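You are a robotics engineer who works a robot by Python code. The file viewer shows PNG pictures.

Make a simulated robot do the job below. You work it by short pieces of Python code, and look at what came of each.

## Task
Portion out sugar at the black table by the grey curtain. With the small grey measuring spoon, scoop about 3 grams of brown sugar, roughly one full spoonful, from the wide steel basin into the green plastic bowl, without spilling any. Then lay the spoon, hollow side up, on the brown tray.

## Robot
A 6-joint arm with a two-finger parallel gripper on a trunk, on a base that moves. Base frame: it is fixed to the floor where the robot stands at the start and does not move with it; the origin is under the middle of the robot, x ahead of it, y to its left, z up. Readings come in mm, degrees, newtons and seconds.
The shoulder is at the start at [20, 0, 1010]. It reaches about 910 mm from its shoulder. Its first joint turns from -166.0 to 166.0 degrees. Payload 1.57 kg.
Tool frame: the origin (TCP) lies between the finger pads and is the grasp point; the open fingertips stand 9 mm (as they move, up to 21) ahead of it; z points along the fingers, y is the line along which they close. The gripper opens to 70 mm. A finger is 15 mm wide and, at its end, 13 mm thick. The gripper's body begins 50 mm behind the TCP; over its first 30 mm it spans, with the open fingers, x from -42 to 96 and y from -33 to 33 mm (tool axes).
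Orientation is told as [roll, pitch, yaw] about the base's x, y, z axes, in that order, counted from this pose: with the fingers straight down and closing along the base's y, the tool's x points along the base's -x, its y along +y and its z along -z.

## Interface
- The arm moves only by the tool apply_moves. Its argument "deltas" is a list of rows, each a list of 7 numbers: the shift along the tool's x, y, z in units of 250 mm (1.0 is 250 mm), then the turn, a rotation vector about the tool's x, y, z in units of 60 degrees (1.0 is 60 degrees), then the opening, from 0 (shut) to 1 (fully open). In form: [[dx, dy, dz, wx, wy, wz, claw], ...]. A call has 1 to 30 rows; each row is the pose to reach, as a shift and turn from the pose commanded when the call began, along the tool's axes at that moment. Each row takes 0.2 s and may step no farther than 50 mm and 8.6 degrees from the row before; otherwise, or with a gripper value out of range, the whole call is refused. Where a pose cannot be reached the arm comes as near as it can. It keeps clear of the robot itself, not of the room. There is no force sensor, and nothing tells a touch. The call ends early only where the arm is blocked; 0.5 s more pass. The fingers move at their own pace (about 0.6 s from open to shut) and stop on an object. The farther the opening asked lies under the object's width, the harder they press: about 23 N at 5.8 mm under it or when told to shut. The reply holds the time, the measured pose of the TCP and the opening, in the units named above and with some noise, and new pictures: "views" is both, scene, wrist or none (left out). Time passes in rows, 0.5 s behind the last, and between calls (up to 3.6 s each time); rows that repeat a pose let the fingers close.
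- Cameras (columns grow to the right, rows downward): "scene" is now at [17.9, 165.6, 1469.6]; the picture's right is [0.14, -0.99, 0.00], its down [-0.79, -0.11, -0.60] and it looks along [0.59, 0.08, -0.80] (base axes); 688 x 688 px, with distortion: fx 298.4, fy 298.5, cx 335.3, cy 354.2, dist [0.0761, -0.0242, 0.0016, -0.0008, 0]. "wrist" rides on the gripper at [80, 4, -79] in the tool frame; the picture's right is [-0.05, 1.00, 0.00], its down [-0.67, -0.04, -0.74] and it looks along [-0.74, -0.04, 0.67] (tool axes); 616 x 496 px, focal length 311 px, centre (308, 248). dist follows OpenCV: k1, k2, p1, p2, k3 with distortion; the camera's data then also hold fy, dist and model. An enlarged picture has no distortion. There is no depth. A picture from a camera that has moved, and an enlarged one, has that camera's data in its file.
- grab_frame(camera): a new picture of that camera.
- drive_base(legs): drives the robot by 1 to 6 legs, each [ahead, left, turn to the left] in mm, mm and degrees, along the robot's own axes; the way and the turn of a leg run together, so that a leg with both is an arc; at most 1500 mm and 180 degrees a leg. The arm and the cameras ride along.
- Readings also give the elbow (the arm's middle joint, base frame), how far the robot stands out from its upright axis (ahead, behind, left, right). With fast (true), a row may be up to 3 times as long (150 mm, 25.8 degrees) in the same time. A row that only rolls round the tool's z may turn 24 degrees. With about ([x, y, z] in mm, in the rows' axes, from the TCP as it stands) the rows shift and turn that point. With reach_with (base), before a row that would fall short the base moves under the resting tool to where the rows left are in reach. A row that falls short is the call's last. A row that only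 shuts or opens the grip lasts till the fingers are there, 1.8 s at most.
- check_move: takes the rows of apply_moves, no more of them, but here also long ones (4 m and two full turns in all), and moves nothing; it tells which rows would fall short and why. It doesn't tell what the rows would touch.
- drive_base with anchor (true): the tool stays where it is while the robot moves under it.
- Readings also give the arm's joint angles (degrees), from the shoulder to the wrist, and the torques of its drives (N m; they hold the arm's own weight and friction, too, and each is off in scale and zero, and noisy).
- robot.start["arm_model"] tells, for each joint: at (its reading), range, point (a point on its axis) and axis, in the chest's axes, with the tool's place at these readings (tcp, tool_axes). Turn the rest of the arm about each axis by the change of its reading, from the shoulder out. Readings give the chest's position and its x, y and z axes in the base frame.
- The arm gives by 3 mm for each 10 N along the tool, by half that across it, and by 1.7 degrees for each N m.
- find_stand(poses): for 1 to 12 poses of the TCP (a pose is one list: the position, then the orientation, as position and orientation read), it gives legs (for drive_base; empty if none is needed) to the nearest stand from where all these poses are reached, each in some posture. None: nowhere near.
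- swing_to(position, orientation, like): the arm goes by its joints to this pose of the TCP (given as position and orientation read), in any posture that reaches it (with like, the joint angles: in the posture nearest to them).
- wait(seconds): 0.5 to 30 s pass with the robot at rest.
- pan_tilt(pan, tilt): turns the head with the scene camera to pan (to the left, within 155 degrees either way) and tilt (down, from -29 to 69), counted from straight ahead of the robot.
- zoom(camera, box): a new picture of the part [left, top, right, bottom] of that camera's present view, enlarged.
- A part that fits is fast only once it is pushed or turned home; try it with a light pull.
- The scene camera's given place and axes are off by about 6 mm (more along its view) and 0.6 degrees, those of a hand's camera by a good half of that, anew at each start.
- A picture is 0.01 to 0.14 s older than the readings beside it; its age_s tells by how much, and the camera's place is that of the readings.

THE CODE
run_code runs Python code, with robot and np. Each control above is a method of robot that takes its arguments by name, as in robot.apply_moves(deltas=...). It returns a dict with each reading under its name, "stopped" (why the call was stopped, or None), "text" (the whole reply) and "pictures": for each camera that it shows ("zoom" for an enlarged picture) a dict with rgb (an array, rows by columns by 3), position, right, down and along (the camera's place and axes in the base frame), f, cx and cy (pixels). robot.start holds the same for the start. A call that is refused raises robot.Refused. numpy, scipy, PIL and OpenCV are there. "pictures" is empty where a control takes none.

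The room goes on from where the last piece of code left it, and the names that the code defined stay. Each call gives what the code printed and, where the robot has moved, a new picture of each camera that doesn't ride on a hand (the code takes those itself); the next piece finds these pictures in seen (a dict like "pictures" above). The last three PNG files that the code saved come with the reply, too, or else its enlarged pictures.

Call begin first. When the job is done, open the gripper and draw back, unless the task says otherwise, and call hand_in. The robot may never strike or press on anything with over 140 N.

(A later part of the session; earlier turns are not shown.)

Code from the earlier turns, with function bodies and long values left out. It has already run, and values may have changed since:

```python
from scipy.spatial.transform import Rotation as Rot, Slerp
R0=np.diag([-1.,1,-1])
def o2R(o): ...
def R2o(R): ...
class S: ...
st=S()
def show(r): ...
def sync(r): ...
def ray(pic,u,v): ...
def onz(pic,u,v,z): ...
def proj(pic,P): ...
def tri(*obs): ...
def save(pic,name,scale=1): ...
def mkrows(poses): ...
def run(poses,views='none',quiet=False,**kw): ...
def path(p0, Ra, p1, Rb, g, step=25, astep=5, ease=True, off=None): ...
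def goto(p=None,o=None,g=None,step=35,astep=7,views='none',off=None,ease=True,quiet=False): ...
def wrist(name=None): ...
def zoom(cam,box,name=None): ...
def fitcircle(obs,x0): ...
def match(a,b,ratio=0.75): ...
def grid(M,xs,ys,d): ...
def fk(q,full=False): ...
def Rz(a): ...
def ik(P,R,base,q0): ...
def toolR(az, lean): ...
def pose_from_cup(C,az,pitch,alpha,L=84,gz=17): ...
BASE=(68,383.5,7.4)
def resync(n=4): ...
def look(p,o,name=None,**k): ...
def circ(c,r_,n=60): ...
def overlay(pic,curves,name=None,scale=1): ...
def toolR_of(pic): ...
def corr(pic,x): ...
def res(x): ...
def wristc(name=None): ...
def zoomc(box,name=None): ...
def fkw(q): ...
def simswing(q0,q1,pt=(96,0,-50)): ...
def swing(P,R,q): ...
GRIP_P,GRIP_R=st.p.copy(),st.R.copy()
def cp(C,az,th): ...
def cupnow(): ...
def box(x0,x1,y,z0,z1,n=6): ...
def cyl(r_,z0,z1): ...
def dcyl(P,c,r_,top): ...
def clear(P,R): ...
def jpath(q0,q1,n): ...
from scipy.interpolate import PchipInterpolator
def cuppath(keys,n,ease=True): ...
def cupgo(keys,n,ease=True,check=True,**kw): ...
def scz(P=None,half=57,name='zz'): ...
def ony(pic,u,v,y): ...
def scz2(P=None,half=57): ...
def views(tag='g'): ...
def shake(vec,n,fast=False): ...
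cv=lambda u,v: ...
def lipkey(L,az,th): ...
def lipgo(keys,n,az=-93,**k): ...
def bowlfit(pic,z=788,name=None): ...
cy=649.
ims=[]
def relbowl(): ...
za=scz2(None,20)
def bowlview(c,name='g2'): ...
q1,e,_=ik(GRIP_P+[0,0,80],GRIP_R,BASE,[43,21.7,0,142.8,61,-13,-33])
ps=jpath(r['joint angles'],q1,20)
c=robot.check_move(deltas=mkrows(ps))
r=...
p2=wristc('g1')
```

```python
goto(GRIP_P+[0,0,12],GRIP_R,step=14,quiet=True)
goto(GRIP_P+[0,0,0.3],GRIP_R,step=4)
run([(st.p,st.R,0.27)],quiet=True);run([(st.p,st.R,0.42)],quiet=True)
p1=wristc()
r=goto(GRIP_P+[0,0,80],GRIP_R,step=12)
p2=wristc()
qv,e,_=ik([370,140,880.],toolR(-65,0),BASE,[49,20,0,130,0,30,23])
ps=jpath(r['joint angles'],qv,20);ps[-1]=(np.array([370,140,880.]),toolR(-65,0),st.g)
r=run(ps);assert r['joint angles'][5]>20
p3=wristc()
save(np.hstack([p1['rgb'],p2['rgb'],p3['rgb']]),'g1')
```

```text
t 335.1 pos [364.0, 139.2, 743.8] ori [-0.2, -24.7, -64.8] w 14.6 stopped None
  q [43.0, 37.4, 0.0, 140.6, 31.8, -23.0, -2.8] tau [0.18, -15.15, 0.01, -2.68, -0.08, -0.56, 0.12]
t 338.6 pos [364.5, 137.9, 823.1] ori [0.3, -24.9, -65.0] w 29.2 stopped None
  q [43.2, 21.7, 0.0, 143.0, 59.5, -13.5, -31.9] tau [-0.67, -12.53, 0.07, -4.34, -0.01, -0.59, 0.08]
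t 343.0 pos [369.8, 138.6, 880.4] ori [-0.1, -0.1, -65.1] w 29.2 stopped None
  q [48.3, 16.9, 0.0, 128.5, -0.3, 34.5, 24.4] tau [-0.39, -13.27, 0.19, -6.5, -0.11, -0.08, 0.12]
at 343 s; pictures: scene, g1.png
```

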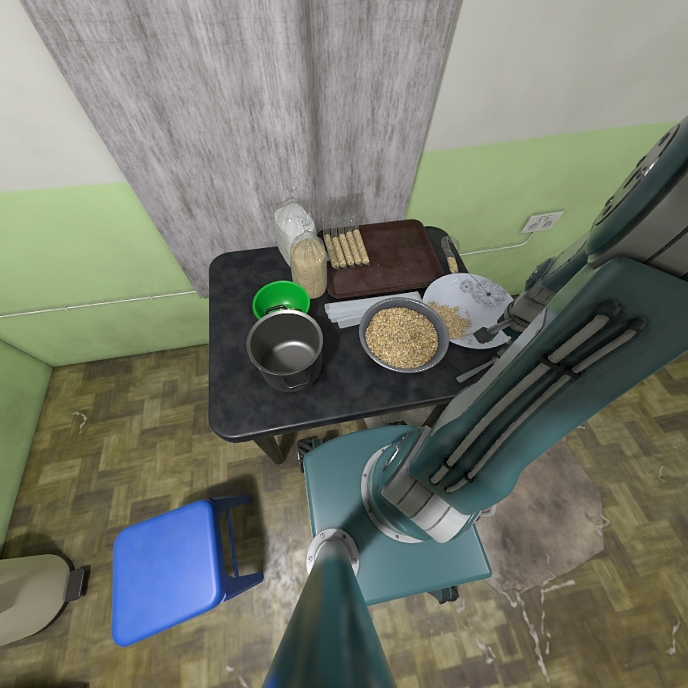

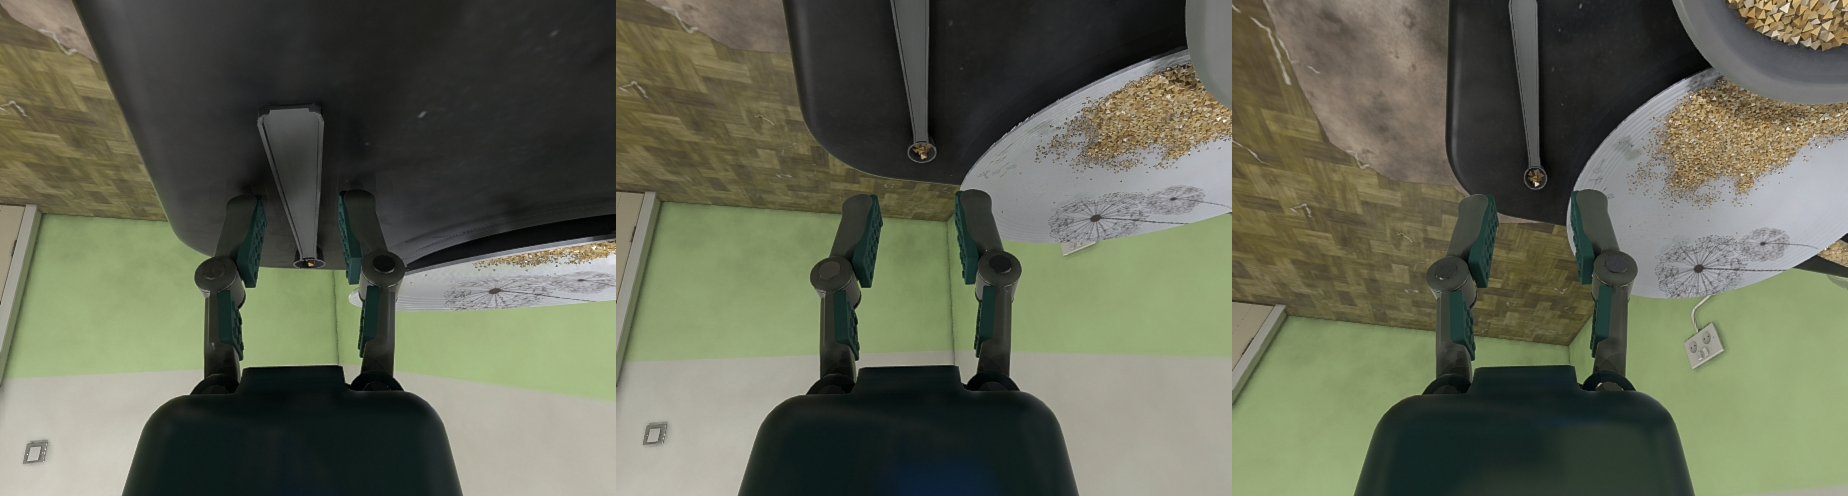

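```python
AB=12.
def bowlpose(ref,az,th,about=0.):
    # ref: point of the bowl's rim plane, 'about' mm from its centre toward the pouring lip
    Rb=Rz(az)@Rot.from_euler('y',th,degrees=True).as_matrix()
    R=Rz(az)@Rot.from_euler('y',th-AB,degrees=True).as_matrix()@Rz(90)@R0
    return np.array(ref,float)+Rb@np.array([-75.3-about,0,-8.]),R,Rb
prof=[(45,-68),(53,-62),(61,-50),(68,-38),(73,-15),(81,0)]
bp=np.array([[r_*np.cos(a),r_*np.sin(a),z] for r_,z in prof for a in np.linspace(0,2*np.pi,36,endpoint=False)])
def bclear(ref,az,th,about=0.):
    P,R,Rb=bowlpose(ref,az,th,about);X=(bp-[about,0,0])@Rb.T+ref
    d=dict(pot=dcyl(X,(416,619),88,866),hnd=dcyl(X,(503,645),30,850) if X[:,2].max()>830 else 99,bag=dcyl(X,(692,562),55,960),basin=dcyl(X,(469,314),120,783))
    return {k:round(v) for k,v in d.items() if v<40}
q=np.array([-25,50,0,80,0,60,50.])
for ref,az,th,ab in [((577,644,850),-110,0,0),((577,644,788),-110,0,0),((603,695,795),-110,0,0),((603,695,965),-110,0,0),((540,640,965),-110,0,0),((490,500,965),-110,0,0),((490,385,900),-110,0,0),((462,310,880),-110,0,80),((462,310,840),-110,35,80),((462,315,815),-110,70,80),((465,320,805),-110,95,80),((465,325,805),-110,115,80),((468,330,810),-110,130,80),((468,330,830),-110,140,80)]:
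    P,R,Rb=bowlpose(ref,az,th,ab);q,e,pts=ik(P,R,BASE,q);c=clear(P,R);c.pop('bowl',0);print(th,q.round(),round(e,1),'tcp',P.round(),'wr',pts[5].round(),c,bclear(ref,az,th,ab))
```

```text
0 [-27.  55.   0.  66.  -7.  68.  58.] 0.0 tcp [603. 715. 842.] wr [ 616.  752. 1029.] {} {'pot': -6, 'hnd': -24, 'bag': 6}
0 [-27.  61.   0.  66.  -8.  63.  59.] 0.0 tcp [603. 715. 780.] wr [616. 752. 967.] {} {'pot': -6, 'bag': 6}
0 [-30.  71.   0.  44.  -7.  75.  59.] 0.0 tcp [629. 766. 787.] wr [642. 803. 974.] {} {'pot': 33, 'bag': 24}
0 [-30.  61.   0.  36.  -7.  93.  57.] 0.0 tcp [629. 766. 957.] wr [ 642.  803. 1144.] {} {'bag': 25}
0 [-29.  42.   0.  72.  -7.  76.  59.] 0.0 tcp [566. 711. 957.] wr [ 579.  748. 1144.] {} {'pot': 31, 'bag': 35}
0 [-19.  24.   0. 102.  -9.  63.  52.] 0.0 tcp [516. 571. 957.] wr [ 529.  608. 1144.] {} {'pot': 32}
0 [ -6.  25.   0. 113. -13.  49.  43.] 0.0 tcp [516. 456. 892.] wr [ 529.  493. 1079.] {} {}
0 [ -6.  28.   0. 114. -14.  46.  44.] 0.0 tcp [515. 456. 872.] wr [ 529.  493. 1059.] {} {'basin': 29}
35 [ 11.  16.   0. 124.  36.  39. -12.] 0.0 tcp [507. 434. 923.] wr [ 482.  364. 1098.] {} {'basin': 21}
70 [ 33.  19.   0. 128.  67.  66. -54.] 0.0 tcp [483. 372. 958.] wr [ 427.  220. 1060.] {} {'basin': 30}
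95 [ 46.  32.   0. 125.  70.  91. -68.] 0.0 tcp [463. 315. 960.] wr [398. 137. 984.] {} {'basin': 21}
115 [ 52.  45.   0. 120.  69. 109. -75.] 0.0 tcp [445. 270. 949.] wr [381.  95. 906.] {} {'basin': 21}
130 [ 55.  51.   0. 118.  70. 115. -78.] 27.2 tcp [436. 242. 934.] wr [365.  83. 863.] {} {'basin': 26}
140 [ 57.  52.   0. 119.  70. 115. -77.] 62.3 tcp [429. 223. 936.] wr [346.  76. 858.] {} {}
at 343 s; pictures: none, as the robot has not moved
```

```python
goto([460,400,960],[0,0,-25],g=0.55,quiet=True)
goto([565,690,950],[0,0,-20],quiet=True)
P,R,Rb=bowlpose((577,644,870),-110,0);r=goto(P,R,step=20,astep=4)
p1=wristc();print(bowlfit(p1))
save(overlay(p1,[circ((577,644,788),81)]),'g1')
```

```text
t 351.8 pos [602.0, 715.0, 861.5] ori [-12.1, 0.0, -20.2] w 38.5 stopped None
  q [-27.1, 53.3, 0.0, 66.5, -7.3, 70.1, 57.8] tau [0.04, -25.61, -0.03, -8.57, -0.17, 0.18, 0.11]
(array([576.3, 639.2,  81.9]), 0.16, 52)
at 352 s; pictures: scene, g1.png
```

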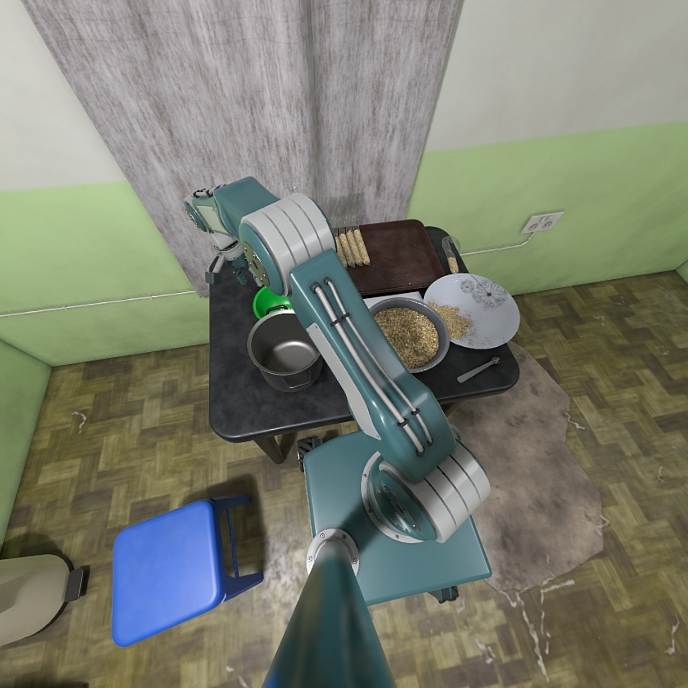

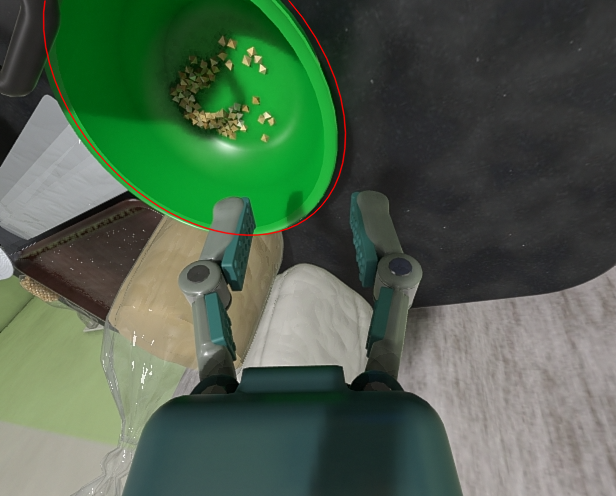

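```python
bc=np.array([576.5,641,788.])
P,R,Rb=bowlpose(bc,-110,0)
r=goto(P-R@[0,0,35],R,step=12);p1=wristc();print(bowlfit(p1))
r=goto(P,R,step=8);p2=wristc();print(bowlfit(p2))
save(np.hstack([p1['rgb'],p2['rgb']]),'g1')
```

```text
t 353.4 pos [603.6, 717.7, 813.9] ori [-12.1, 0.0, -20.2] w 38.5 stopped None
  q [-27.2, 57.9, 0.0, 65.8, -7.5, 66.2, 58.5] tau [-0.01, -25.89, -0.09, -8.47, -0.15, 0.17, 0.1]
(array([572.2, 640.8,  85.2]), 0.93, 48)
t 355.4 pos [602.3, 713.0, 778.8] ori [-12.1, 0.0, -20.2] w 38.5 stopped None
  q [-26.9, 60.3, 0.0, 67.2, -7.8, 62.4, 58.7] tau [0.09, -25.88, -0.08, -8.29, -0.12, 0.27, 0.04]
(array([569.6, 639.5,  90.2]), 1.25, 47)
at 355 s; pictures: scene, g1.png
```

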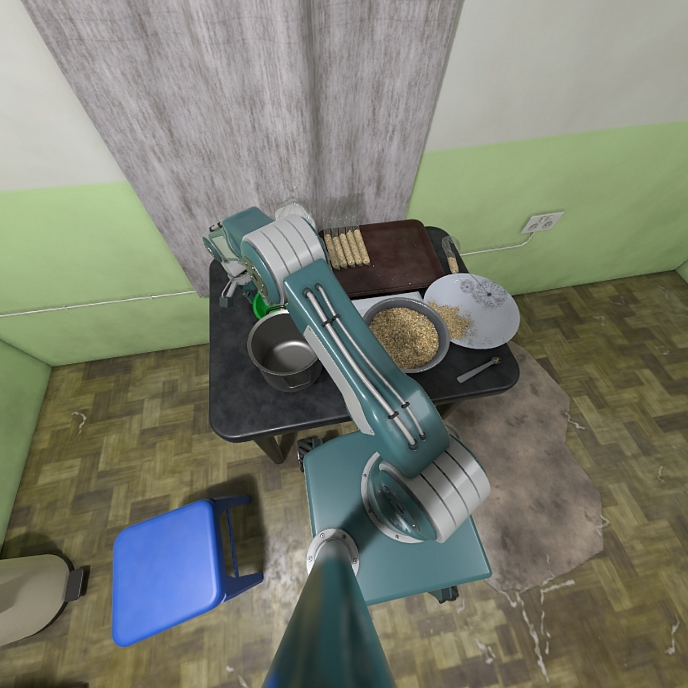

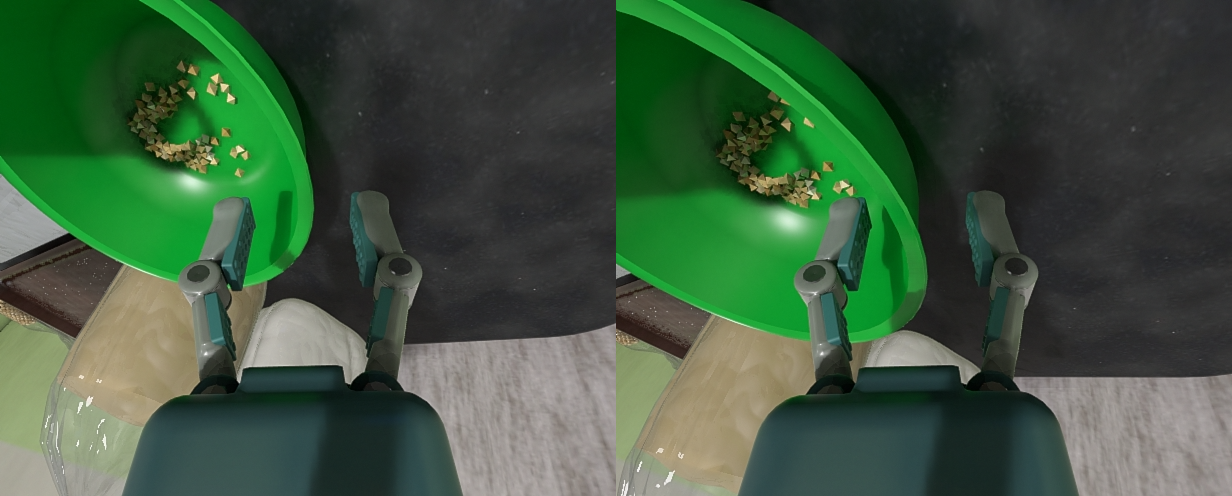

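```python
bc=bc+np.array([np.cos(np.radians(-110)),np.sin(np.radians(-110)),0])*1.0
P,R,Rb=bowlpose(bc,-110,0);goto(P,R,quiet=True)
ims=[]
for g in (0.35,0.22,0.15,0.09,0.0):
    r=run([(st.p,st.R,g)],quiet=True);print(g,r['width'],r['position'],r['joint torques'])
    if g in(0.22,0.09,0.0): ims.append(wristc()['rgb'])
save(np.hstack(ims),'g1')
```

```text
0.35 24.3 [600.6, 710.3, 779.7] [-0.4, -25.64, 0.26, -8.09, -0.1, 0.24, 0.02]
0.22 15.1 [600.3, 709.9, 780.5] [-0.43, -25.55, -0.12, -8.05, -0.1, 0.22, 0.03]
0.15 10.3 [602.2, 711.3, 780.0] [-0.08, -25.33, 0.04, -7.93, -0.12, 0.26, 0.04]
0.09 5.2 [601.1, 710.5, 780.1] [-0.55, -25.16, 0.11, -8.24, -0.14, 0.29, 0.09]
0.0 5.0 [601.4, 711.2, 780.4] [-0.81, -23.57, -0.02, -7.65, 0.12, -0.05, 0.15]
at 359 s; pictures: scene, g1.png
```

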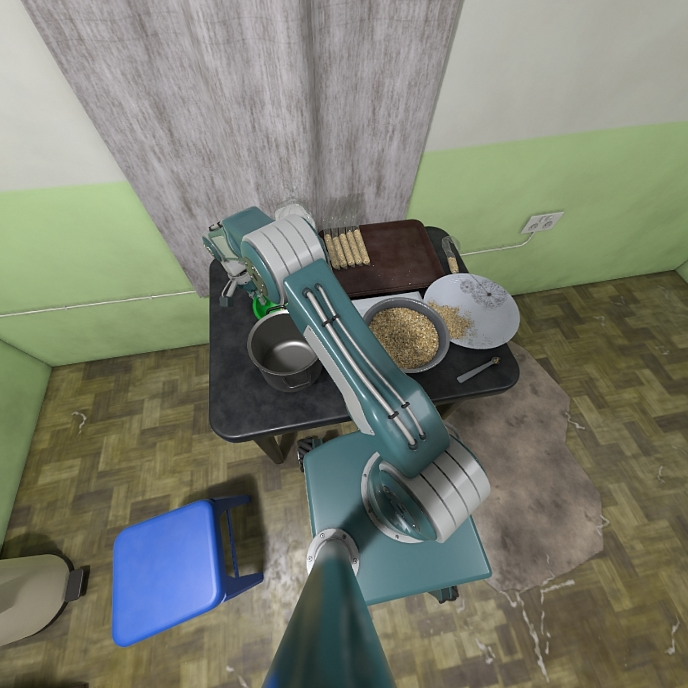

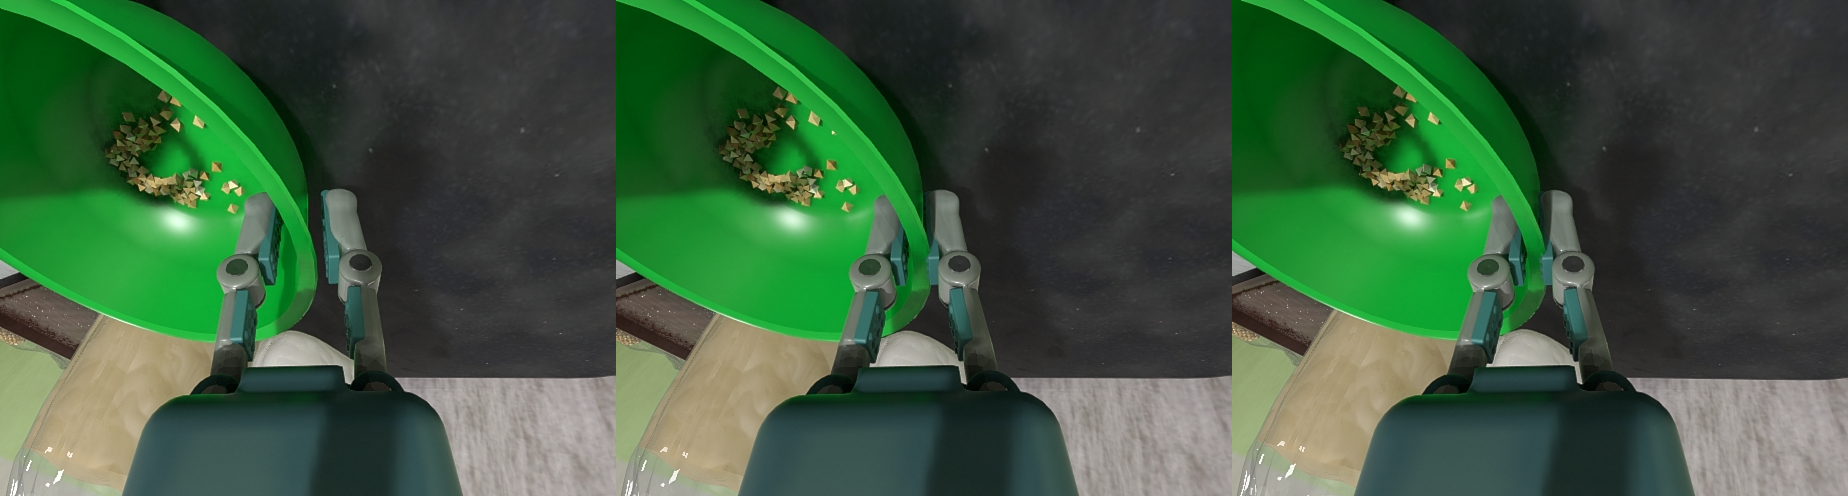

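```python
pg=wristc();BP0,BR0=st.p.copy(),st.R.copy()
r=goto(BP0+[2,6,8],step=4);p1=wristc()
r=goto(BP0+[24,52,22],step=10);p2=wristc()
save(np.hstack([pg['rgb'],p1['rgb'],p2['rgb']]),'g1')
```

```text
t 360.7 pos [601.7, 715.9, 788.7] ori [-12.2, 0.2, -20.3] w 5.0 stopped None
  q [-27.1, 60.1, 0.0, 66.2, -7.6, 64.0, 58.6] tau [0.11, -26.21, -0.13, -8.09, -0.05, 0.26, 0.03]
t 363.2 pos [625.3, 763.0, 800.6] ori [-12.2, 0.3, -20.3] w 5.0 stopped None
  q [-29.3, 67.9, 0.0, 47.8, -6.6, 74.7, 59.1] tau [0.18, -28.08, 0.3, -8.42, -0.18, 0.23, 0.07]
at 363 s; pictures: scene, g1.png
```

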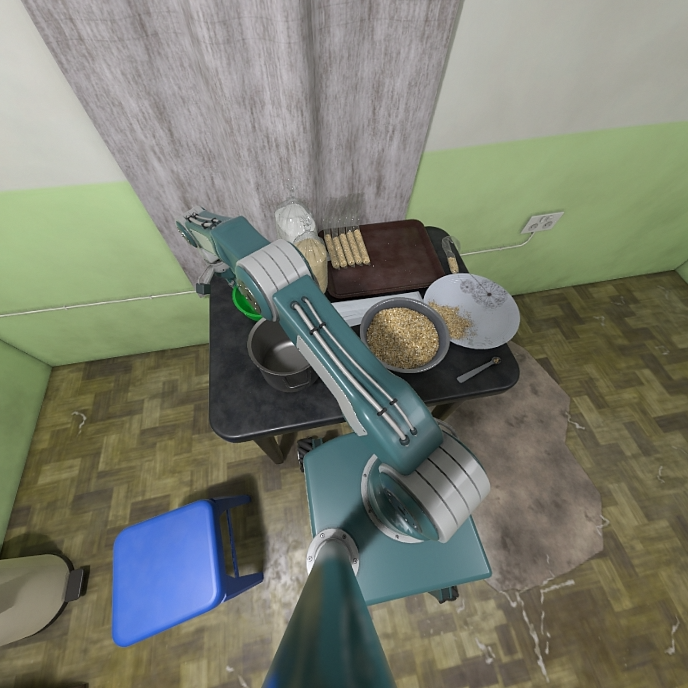

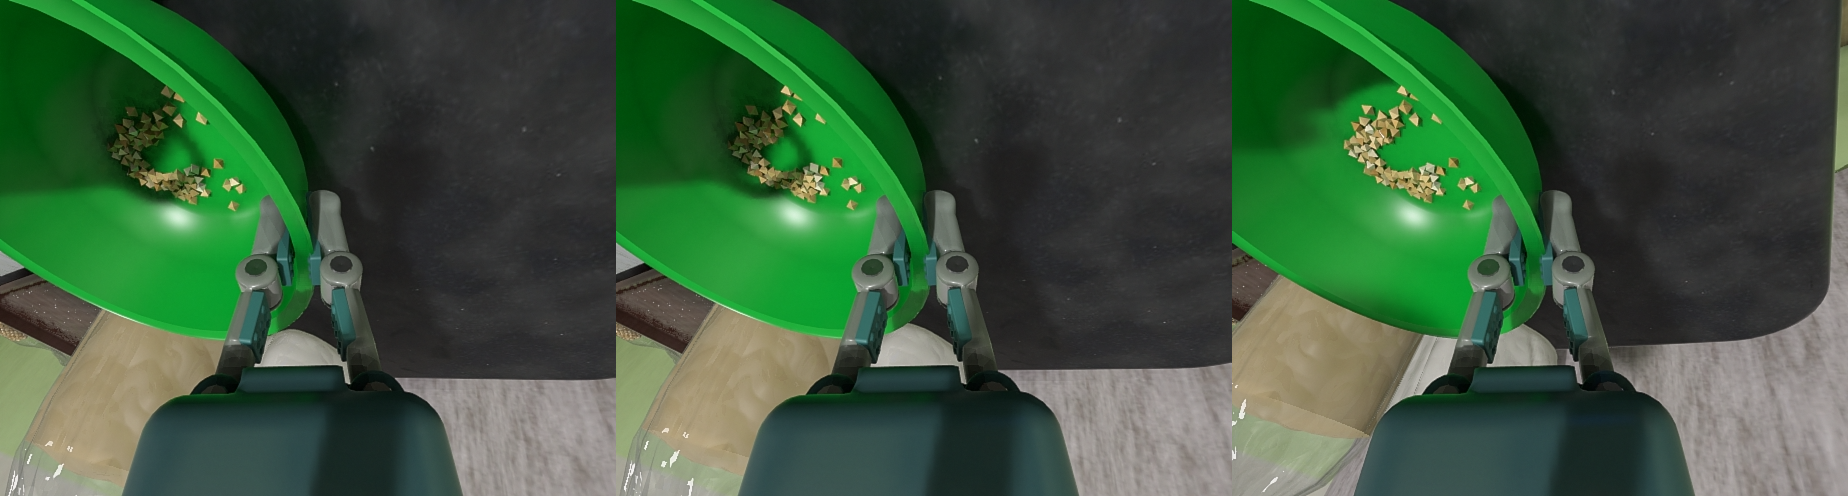

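```python
def bowlpath(keys,n,about,ease=True):
    K=np.array(keys,float);d=np.sqrt((np.diff(K[:,:3],axis=0)**2).sum(1)+(np.diff(K[:,3:],axis=0)**2).sum(1)*2.5**2)
    s=np.r_[0,np.cumsum(d)];f=PchipInterpolator(s/s[-1],K);u=np.arange(1,n+1)/n
    if ease: u=(1-np.cos(np.pi*u))/2
    return [(*bowlpose(k[:3],k[3],k[4],about)[:2],st.g) for k in f(u)]
def bgo(keys,n,about=0.,**kw):
    ps=bowlpath([st.bkey]+list(keys),n,about)
    c=robot.check_move(deltas=mkrows(ps));assert 'every row is in reach' in c['text'],c['text']
    r=run(ps,**kw);st.bkey=np.array(keys[-1],float);return r
st.bkey=np.r_[bc+[24,52,22],-110,0]
bgo([(610,697,825,-110,0),(610,697,870,-110,0)],12)
p1=wristc()
bgo([(600,695,920,-110,0),(575,690,968,-110,0)],14)
p2=wristc()
bgo([(520,630,970,-110,0),(490,500,968,-110,0),(489,385,930,-110,0)],26)
p3=wristc()
save(np.hstack([p1['rgb'],p2['rgb'],p3['rgb']]),'g1')
```

```text
t 365.7 pos [635.7, 767.6, 860.6] ori [-12.2, 0.3, -20.3] w 5.0 stopped None
  q [-29.2, 66.6, 0.0, 40.5, -6.5, 83.2, 58.0] tau [-0.1, -27.61, -0.07, -9.57, -0.2, 0.35, 0.03]
t 368.9 pos [600.2, 761.1, 960.2] ori [-12.2, 0.2, -20.3] w 5.0 stopped None
  q [-30.3, 52.9, 0.0, 51.0, -6.2, 86.5, 58.8] tau [-0.26, -25.89, 0.15, -9.19, -0.22, 0.21, 0.08]
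t 374.5 pos [514.3, 456.5, 922.3] ori [-12.2, 0.2, -20.3] w 5.0 stopped None
  q [-6.0, 22.0, 0.0, 111.9, -12.4, 53.7, 41.6] tau [0.21, -16.41, -0.03, -7.25, -0.2, 0.12, 0.02]
at 374 s; pictures: scene, g1.png
```

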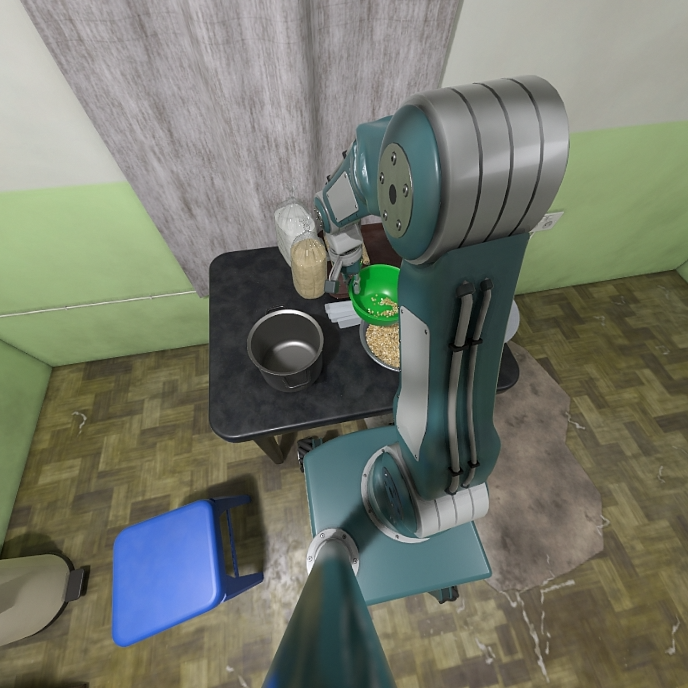

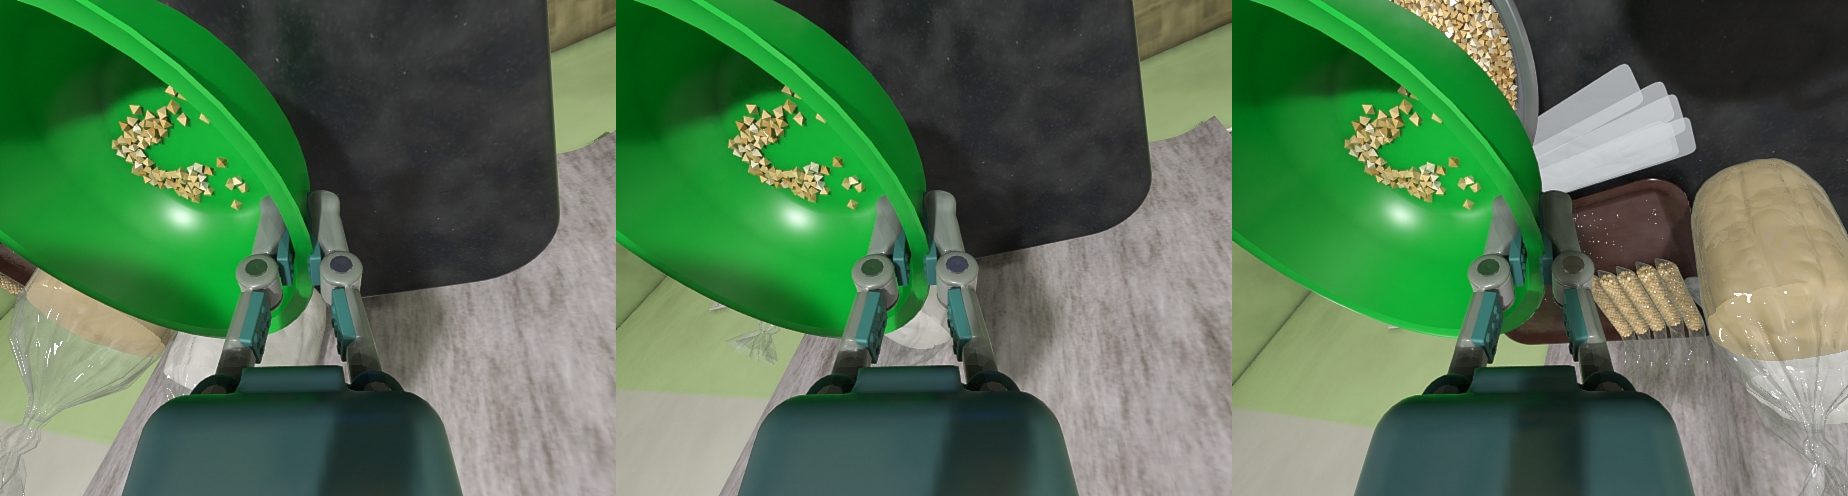

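```python
h=np.array([np.cos(np.radians(-110)),np.sin(np.radians(-110)),0])
st.bkey=np.r_[np.array([489,385,930])+80*h,-110,0]
ims=[];zs=[]
for keys,n in (([(466,315,880,-110,18),(468,320,842,-110,42)],20),([(470,324,815,-110,68)],14),([(472,328,802,-110,88)],12)):
    bgo(keys,n,80.);ims.append(wristc()['rgb'])
za=scz2([470,340,850],60)
save(np.hstack(ims),'g1');save(za,'g2')
```

```text
t 378.7 pos [510.2, 433.3, 939.9] ori [29.7, 0.2, -20.1] w 5.0 stopped None
  q [13.8, 14.8, 0.0, 123.9, 44.9, 43.4, -20.2] tau [-0.08, -13.41, 0.0, -7.93, 0.53, 0.33, 0.03]
t 382.1 pos [493.4, 385.0, 954.7] ori [56.0, -0.1, -20.1] w 5.0 stopped None
  q [30.5, 19.0, 0.0, 127.6, 67.5, 63.7, -52.3] tau [-0.52, -14.22, -0.1, -6.44, 0.62, 0.85, 0.16]
t 385.4 pos [476.4, 340.1, 956.6] ori [75.8, 0.2, -19.8] w 5.0 stopped None
  q [41.3, 28.2, 0.0, 125.9, 71.1, 83.3, -64.7] tau [-0.56, -16.1, 0.26, -5.02, 0.67, 1.21, 0.16]
at 385 s; pictures: scene, g1.png, g2.png
```

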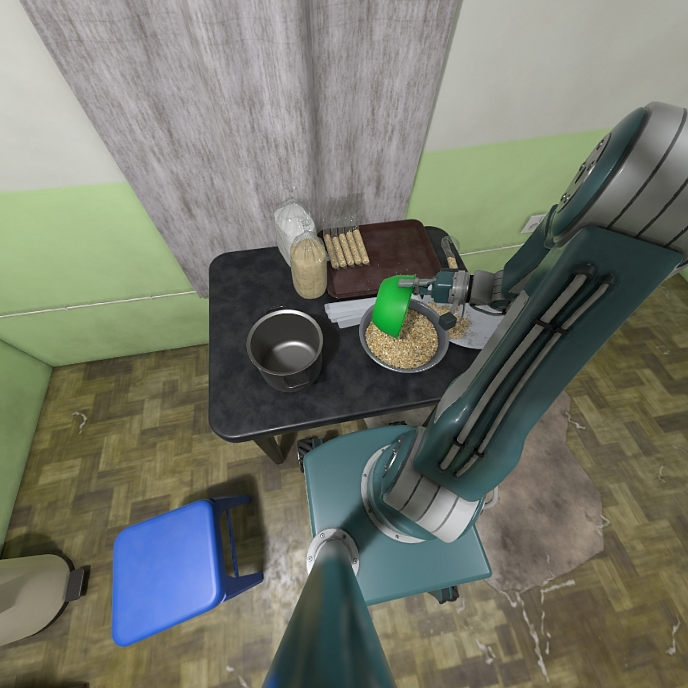

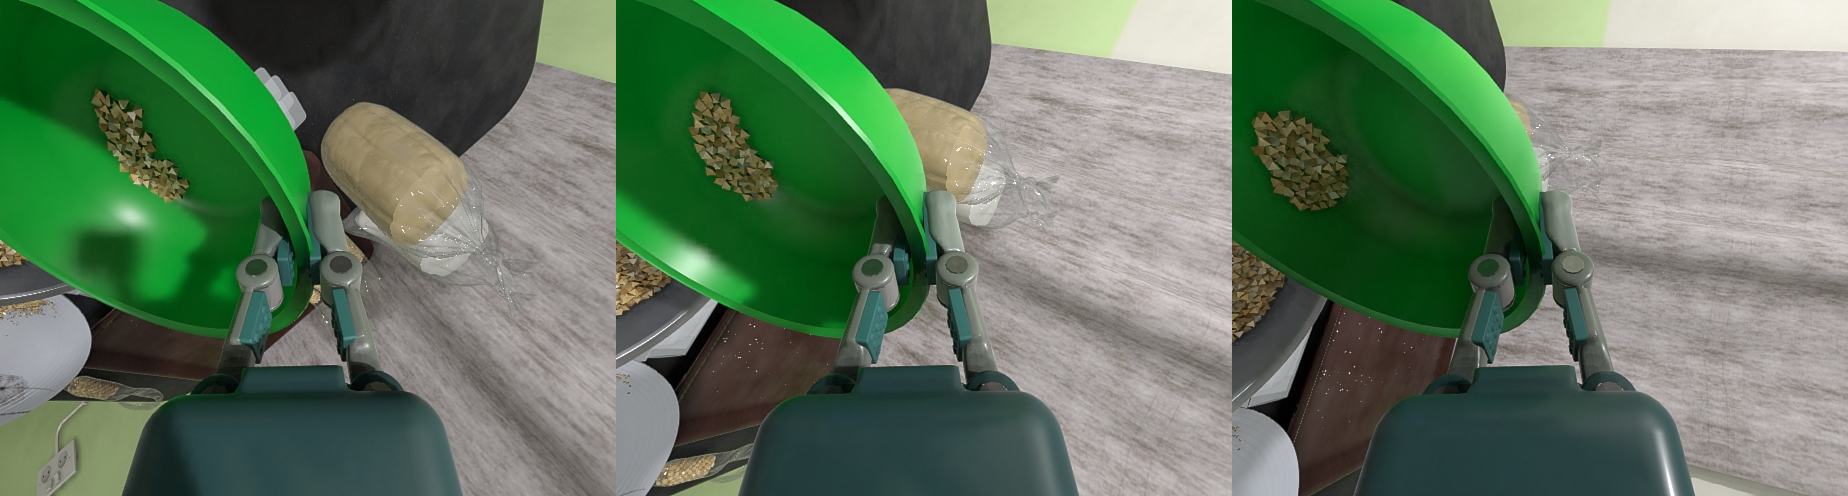

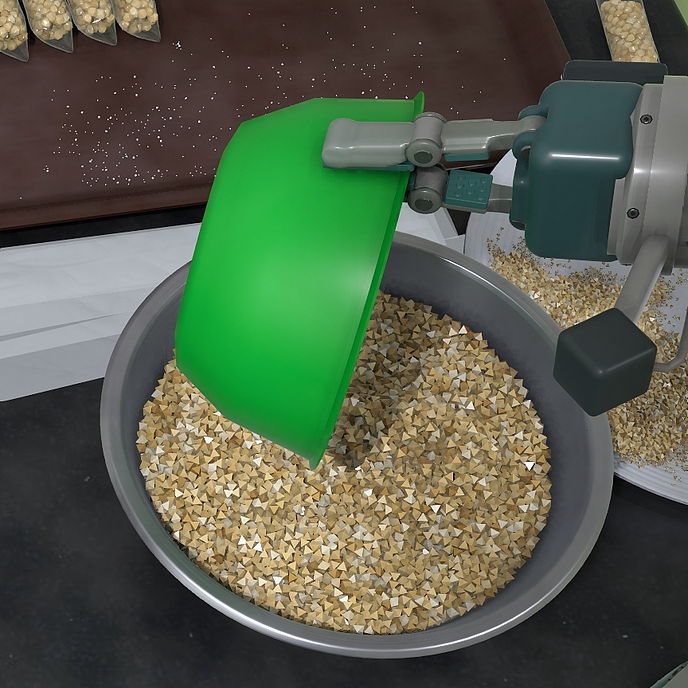

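```python
ims=[]
for th in (93,97,100,103):
    bgo([(472,328,798,-110,th)],4,80.,quiet=True);ims.append(wristc()['rgb'][40:300,0:220])
save(np.hstack(ims),'g1',2)
```

```text
at 391 s; pictures: scene, g1.png
```

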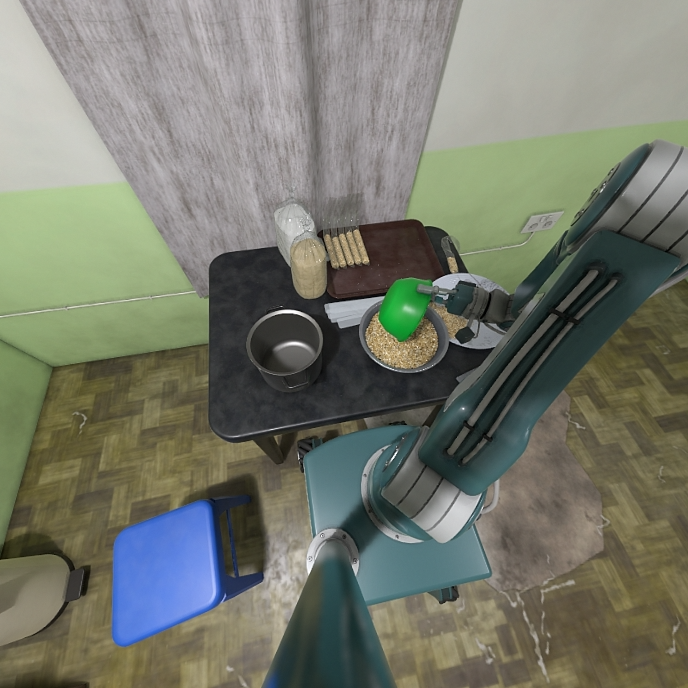

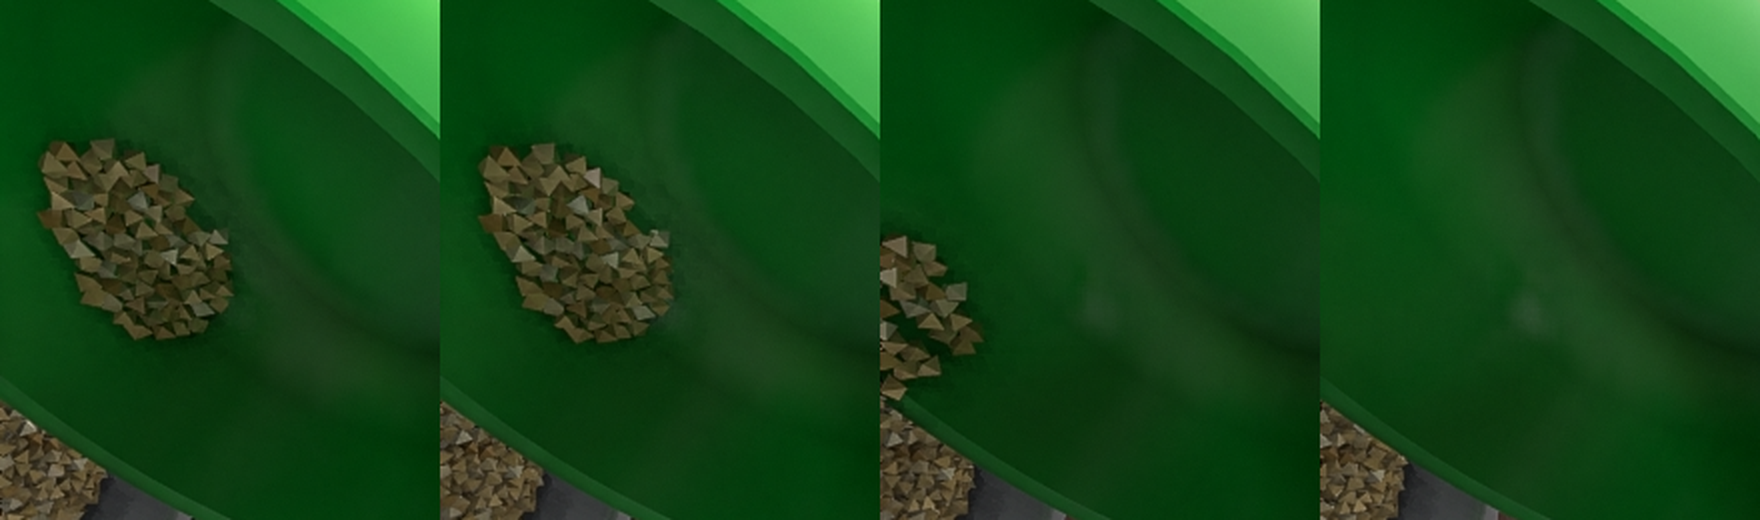

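```python
bgo([(472,328,800,-110,112)],6,80.,quiet=True);robot.wait(seconds=1)
bgo([(472,328,803,-110,88),(470,324,816,-110,68),(468,320,843,-110,42)],20,80.,quiet=True)
p1=wristc();za=scz2([470,340,850],60)
bgo([(466,315,882,-110,18),(*(np.array([489,385,930])+80*h),-110,0)],14,80.)
p2=wristc();zb=scz2([489,385,900],45)
save(np.hstack([p1['rgb'],p2['rgb']]),'g1');save(np.hstack([za['rgb'],zb['rgb']]),'g2')
```

```text
t 401.5 pos [514.6, 455.5, 921.0] ori [-11.9, 0.0, -20.1] w 5.0 stopped None
  q [-6.1, 21.9, 0.0, 112.2, -12.5, 53.0, 41.6] tau [-0.6, -15.81, 0.12, -7.81, -0.16, 0.26, 0.03]
at 402 s; pictures: scene, g1.png, g2.png
```

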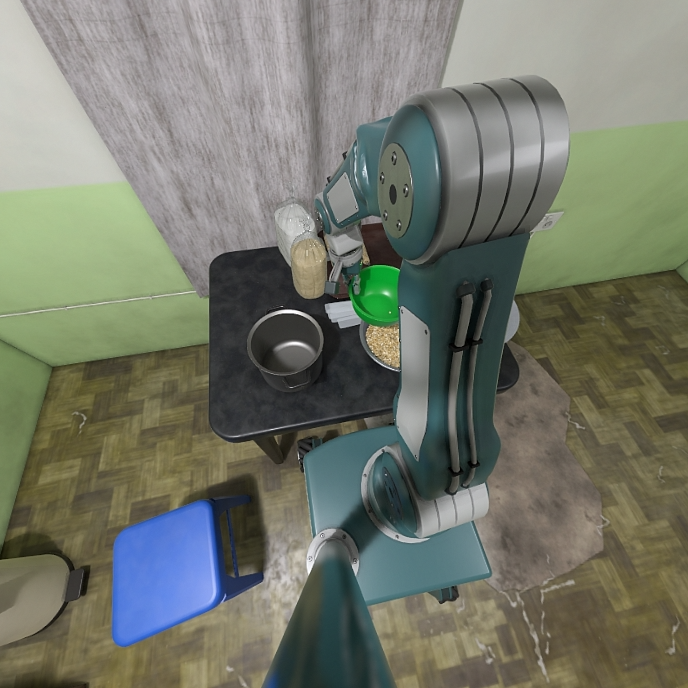

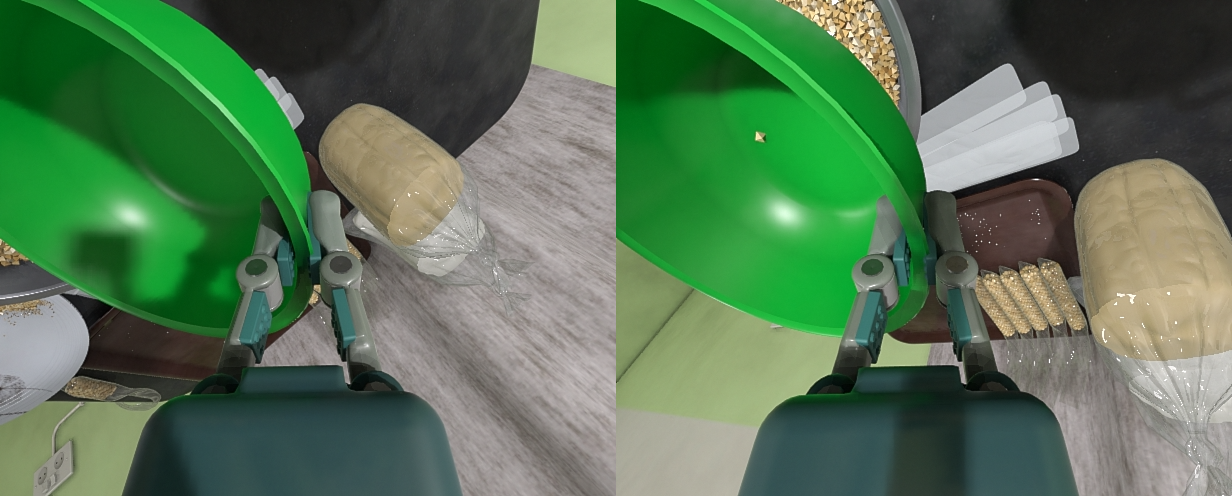

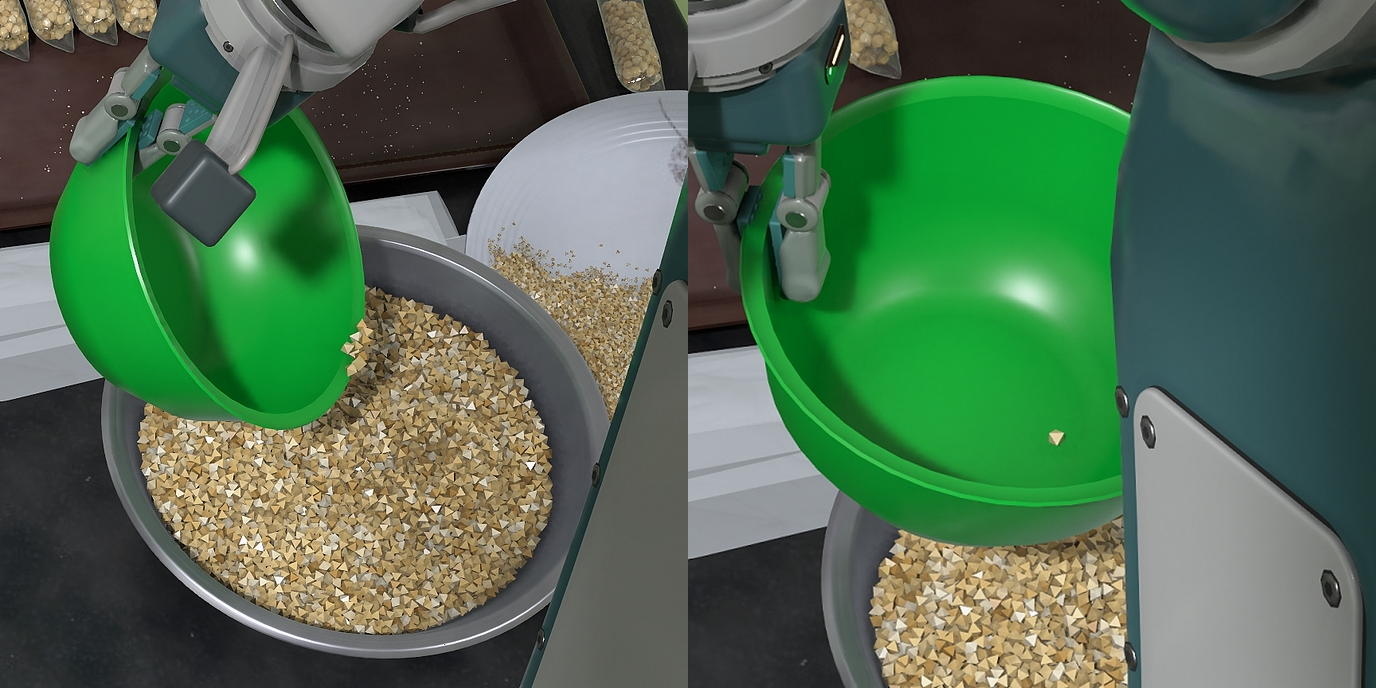

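```python
bgo([(466,315,882,-110,18),(468,320,850,-110,34)],14,80.)
za=scz2([468,320,850],22);p1=wristc()
save(np.hstack([za['rgb'][96:592],p1['rgb']]),'g2')
```

```text
t 404.7 pos [513.9, 444.4, 931.2] ori [21.7, 0.1, -19.9] w 5.0 stopped None
  q [8.7, 15.7, 0.0, 121.9, 33.1, 40.1, -6.6] tau [0.01, -13.94, -0.01, -7.85, 0.41, 0.15, 0.03]
at 405 s; pictures: scene, g2.png
```

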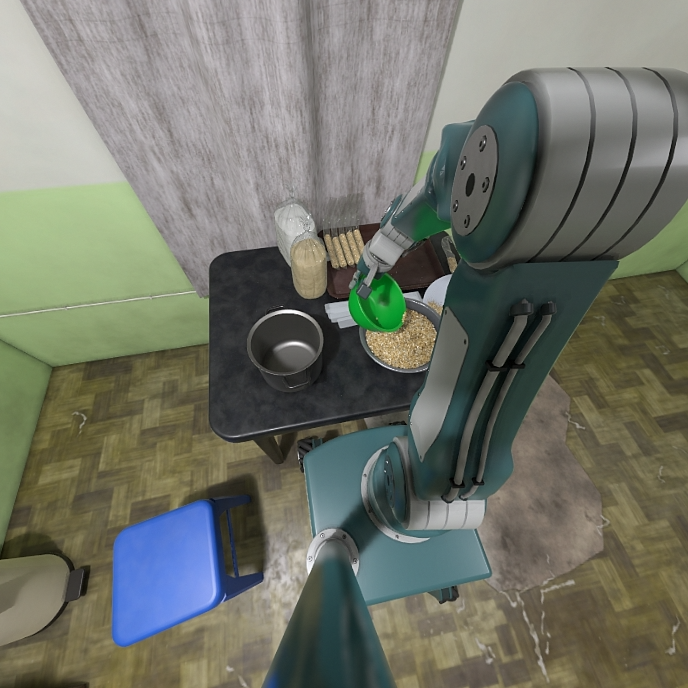

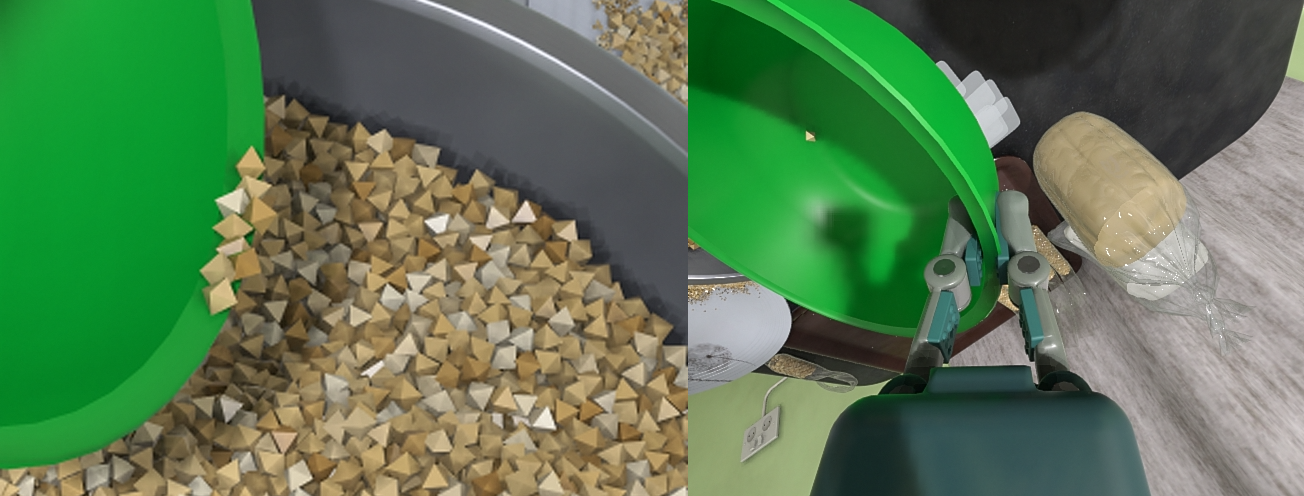

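```python
bgo([(470,324,816,-110,68),(472,328,803,-112,95),(472,328,803,-116,120)],26,80.)
def bshake(vec,n,fast=False):
    k=st.bkey;ps=[]
    for i in range(n):
        for sg in (1,-1): ps.append((*bowlpose(k[:3]+sg*np.array(vec),k[3],k[4],80.)[:2],st.g))
    ps+=[(*bowlpose(k[:3],k[3],k[4],80.)[:2],st.g)]*2
    return run(ps,**({'fast':True} if fast else {}))
bshake((-5,-10,0),4);bshake((0,0,10),4)
bgo([(472,328,803,-112,95),(470,324,816,-110,68),(468,320,840,-110,46)],20,80.)
za=scz2([468,320,840],22);p1=wristc()
save(np.hstack([za['rgb'][96:592],p1['rgb']]),'g2')
```

```text
t 411.1 pos [441.6, 265.4, 941.0] ori [108.0, 0.2, -26.3] w 5.0 stopped None
  q [53.3, 47.2, 0.0, 122.2, 73.9, 111.3, -79.2] tau [-0.36, -18.67, 0.06, -3.02, 0.29, 1.29, 0.1]
t 413.6 pos [442.5, 264.4, 941.2] ori [108.0, 0.2, -26.2] w 5.0 stopped None
  q [53.4, 47.2, 0.0, 122.0, 73.8, 111.4, -78.9] tau [-0.23, -18.42, -0.04, -3.18, 0.15, 1.44, 0.14]
t 415.7 pos [439.6, 263.2, 939.2] ori [108.0, 0.2, -26.2] w 5.0 stopped None
  q [53.7, 47.4, 0.0, 122.1, 73.5, 111.3, -79.2] tau [-0.56, -17.83, 0.15, -3.34, 0.32, 1.47, 0.06]
t 420.6 pos [506.0, 427.2, 944.7] ori [34.0, -0.2, -20.1] w 5.0 stopped None
  q [16.4, 14.1, 0.0, 125.3, 50.4, 45.5, -27.0] tau [-0.07, -13.92, 0.38, -7.48, 0.48, 0.41, 0.08]
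at 421 s; pictures: scene, g2.png
```

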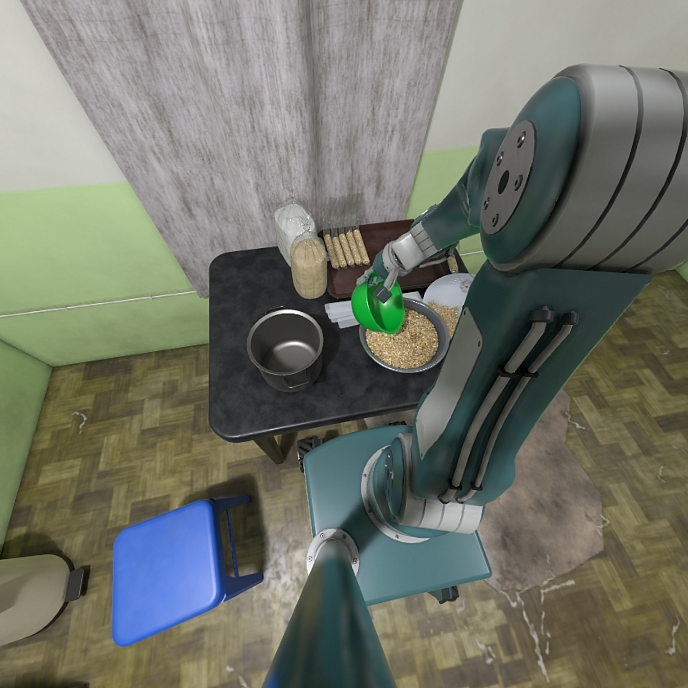

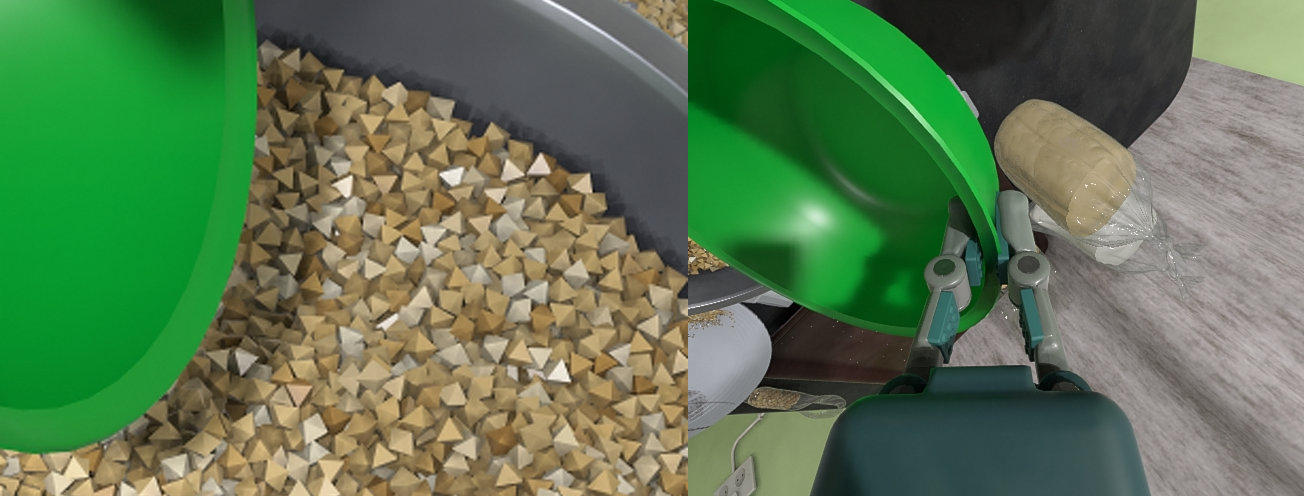

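```python
bgo([(466,315,882,-110,18),(*(np.array([489,385,930])+80*h),-110,0)],14,80.,quiet=True)
st.bkey=np.array([489,385,930,-110,0.])
bgo([(490,500,968,-110,0),(520,630,970,-110,0),(575,690,968,-110,0)],26,quiet=True)
bgo([(600,695,920,-110,0),(610,697,870,-110,0),(610,697,825,-110,0),(603,690,805,-110,0)],22,quiet=True)
p1=wristc()
bgo([(585,664,797,-110,0),(580,657,793,-110,0)],10,quiet=True)
r=bgo([(580,657,788.8,-110,0)],4)
p2=wristc()
for g in (0.1,0.2,0.45): run([(st.p,st.R,g)],quiet=True)
p3=wristc()
save(np.hstack([p1['rgb'],p2['rgb'],p3['rgb']]),'g1')
```

```text
t 438.3 pos [606.1, 727.4, 781.2] ori [-12.9, -0.1, -20.1] w 5.0 stopped None
  q [-28.0, 62.7, 0.0, 62.0, -7.9, 66.0, 59.5] tau [-0.4, -24.75, 0.09, -7.27, -0.04, -0.15, 0.08]
at 440 s; pictures: scene, g1.png
```

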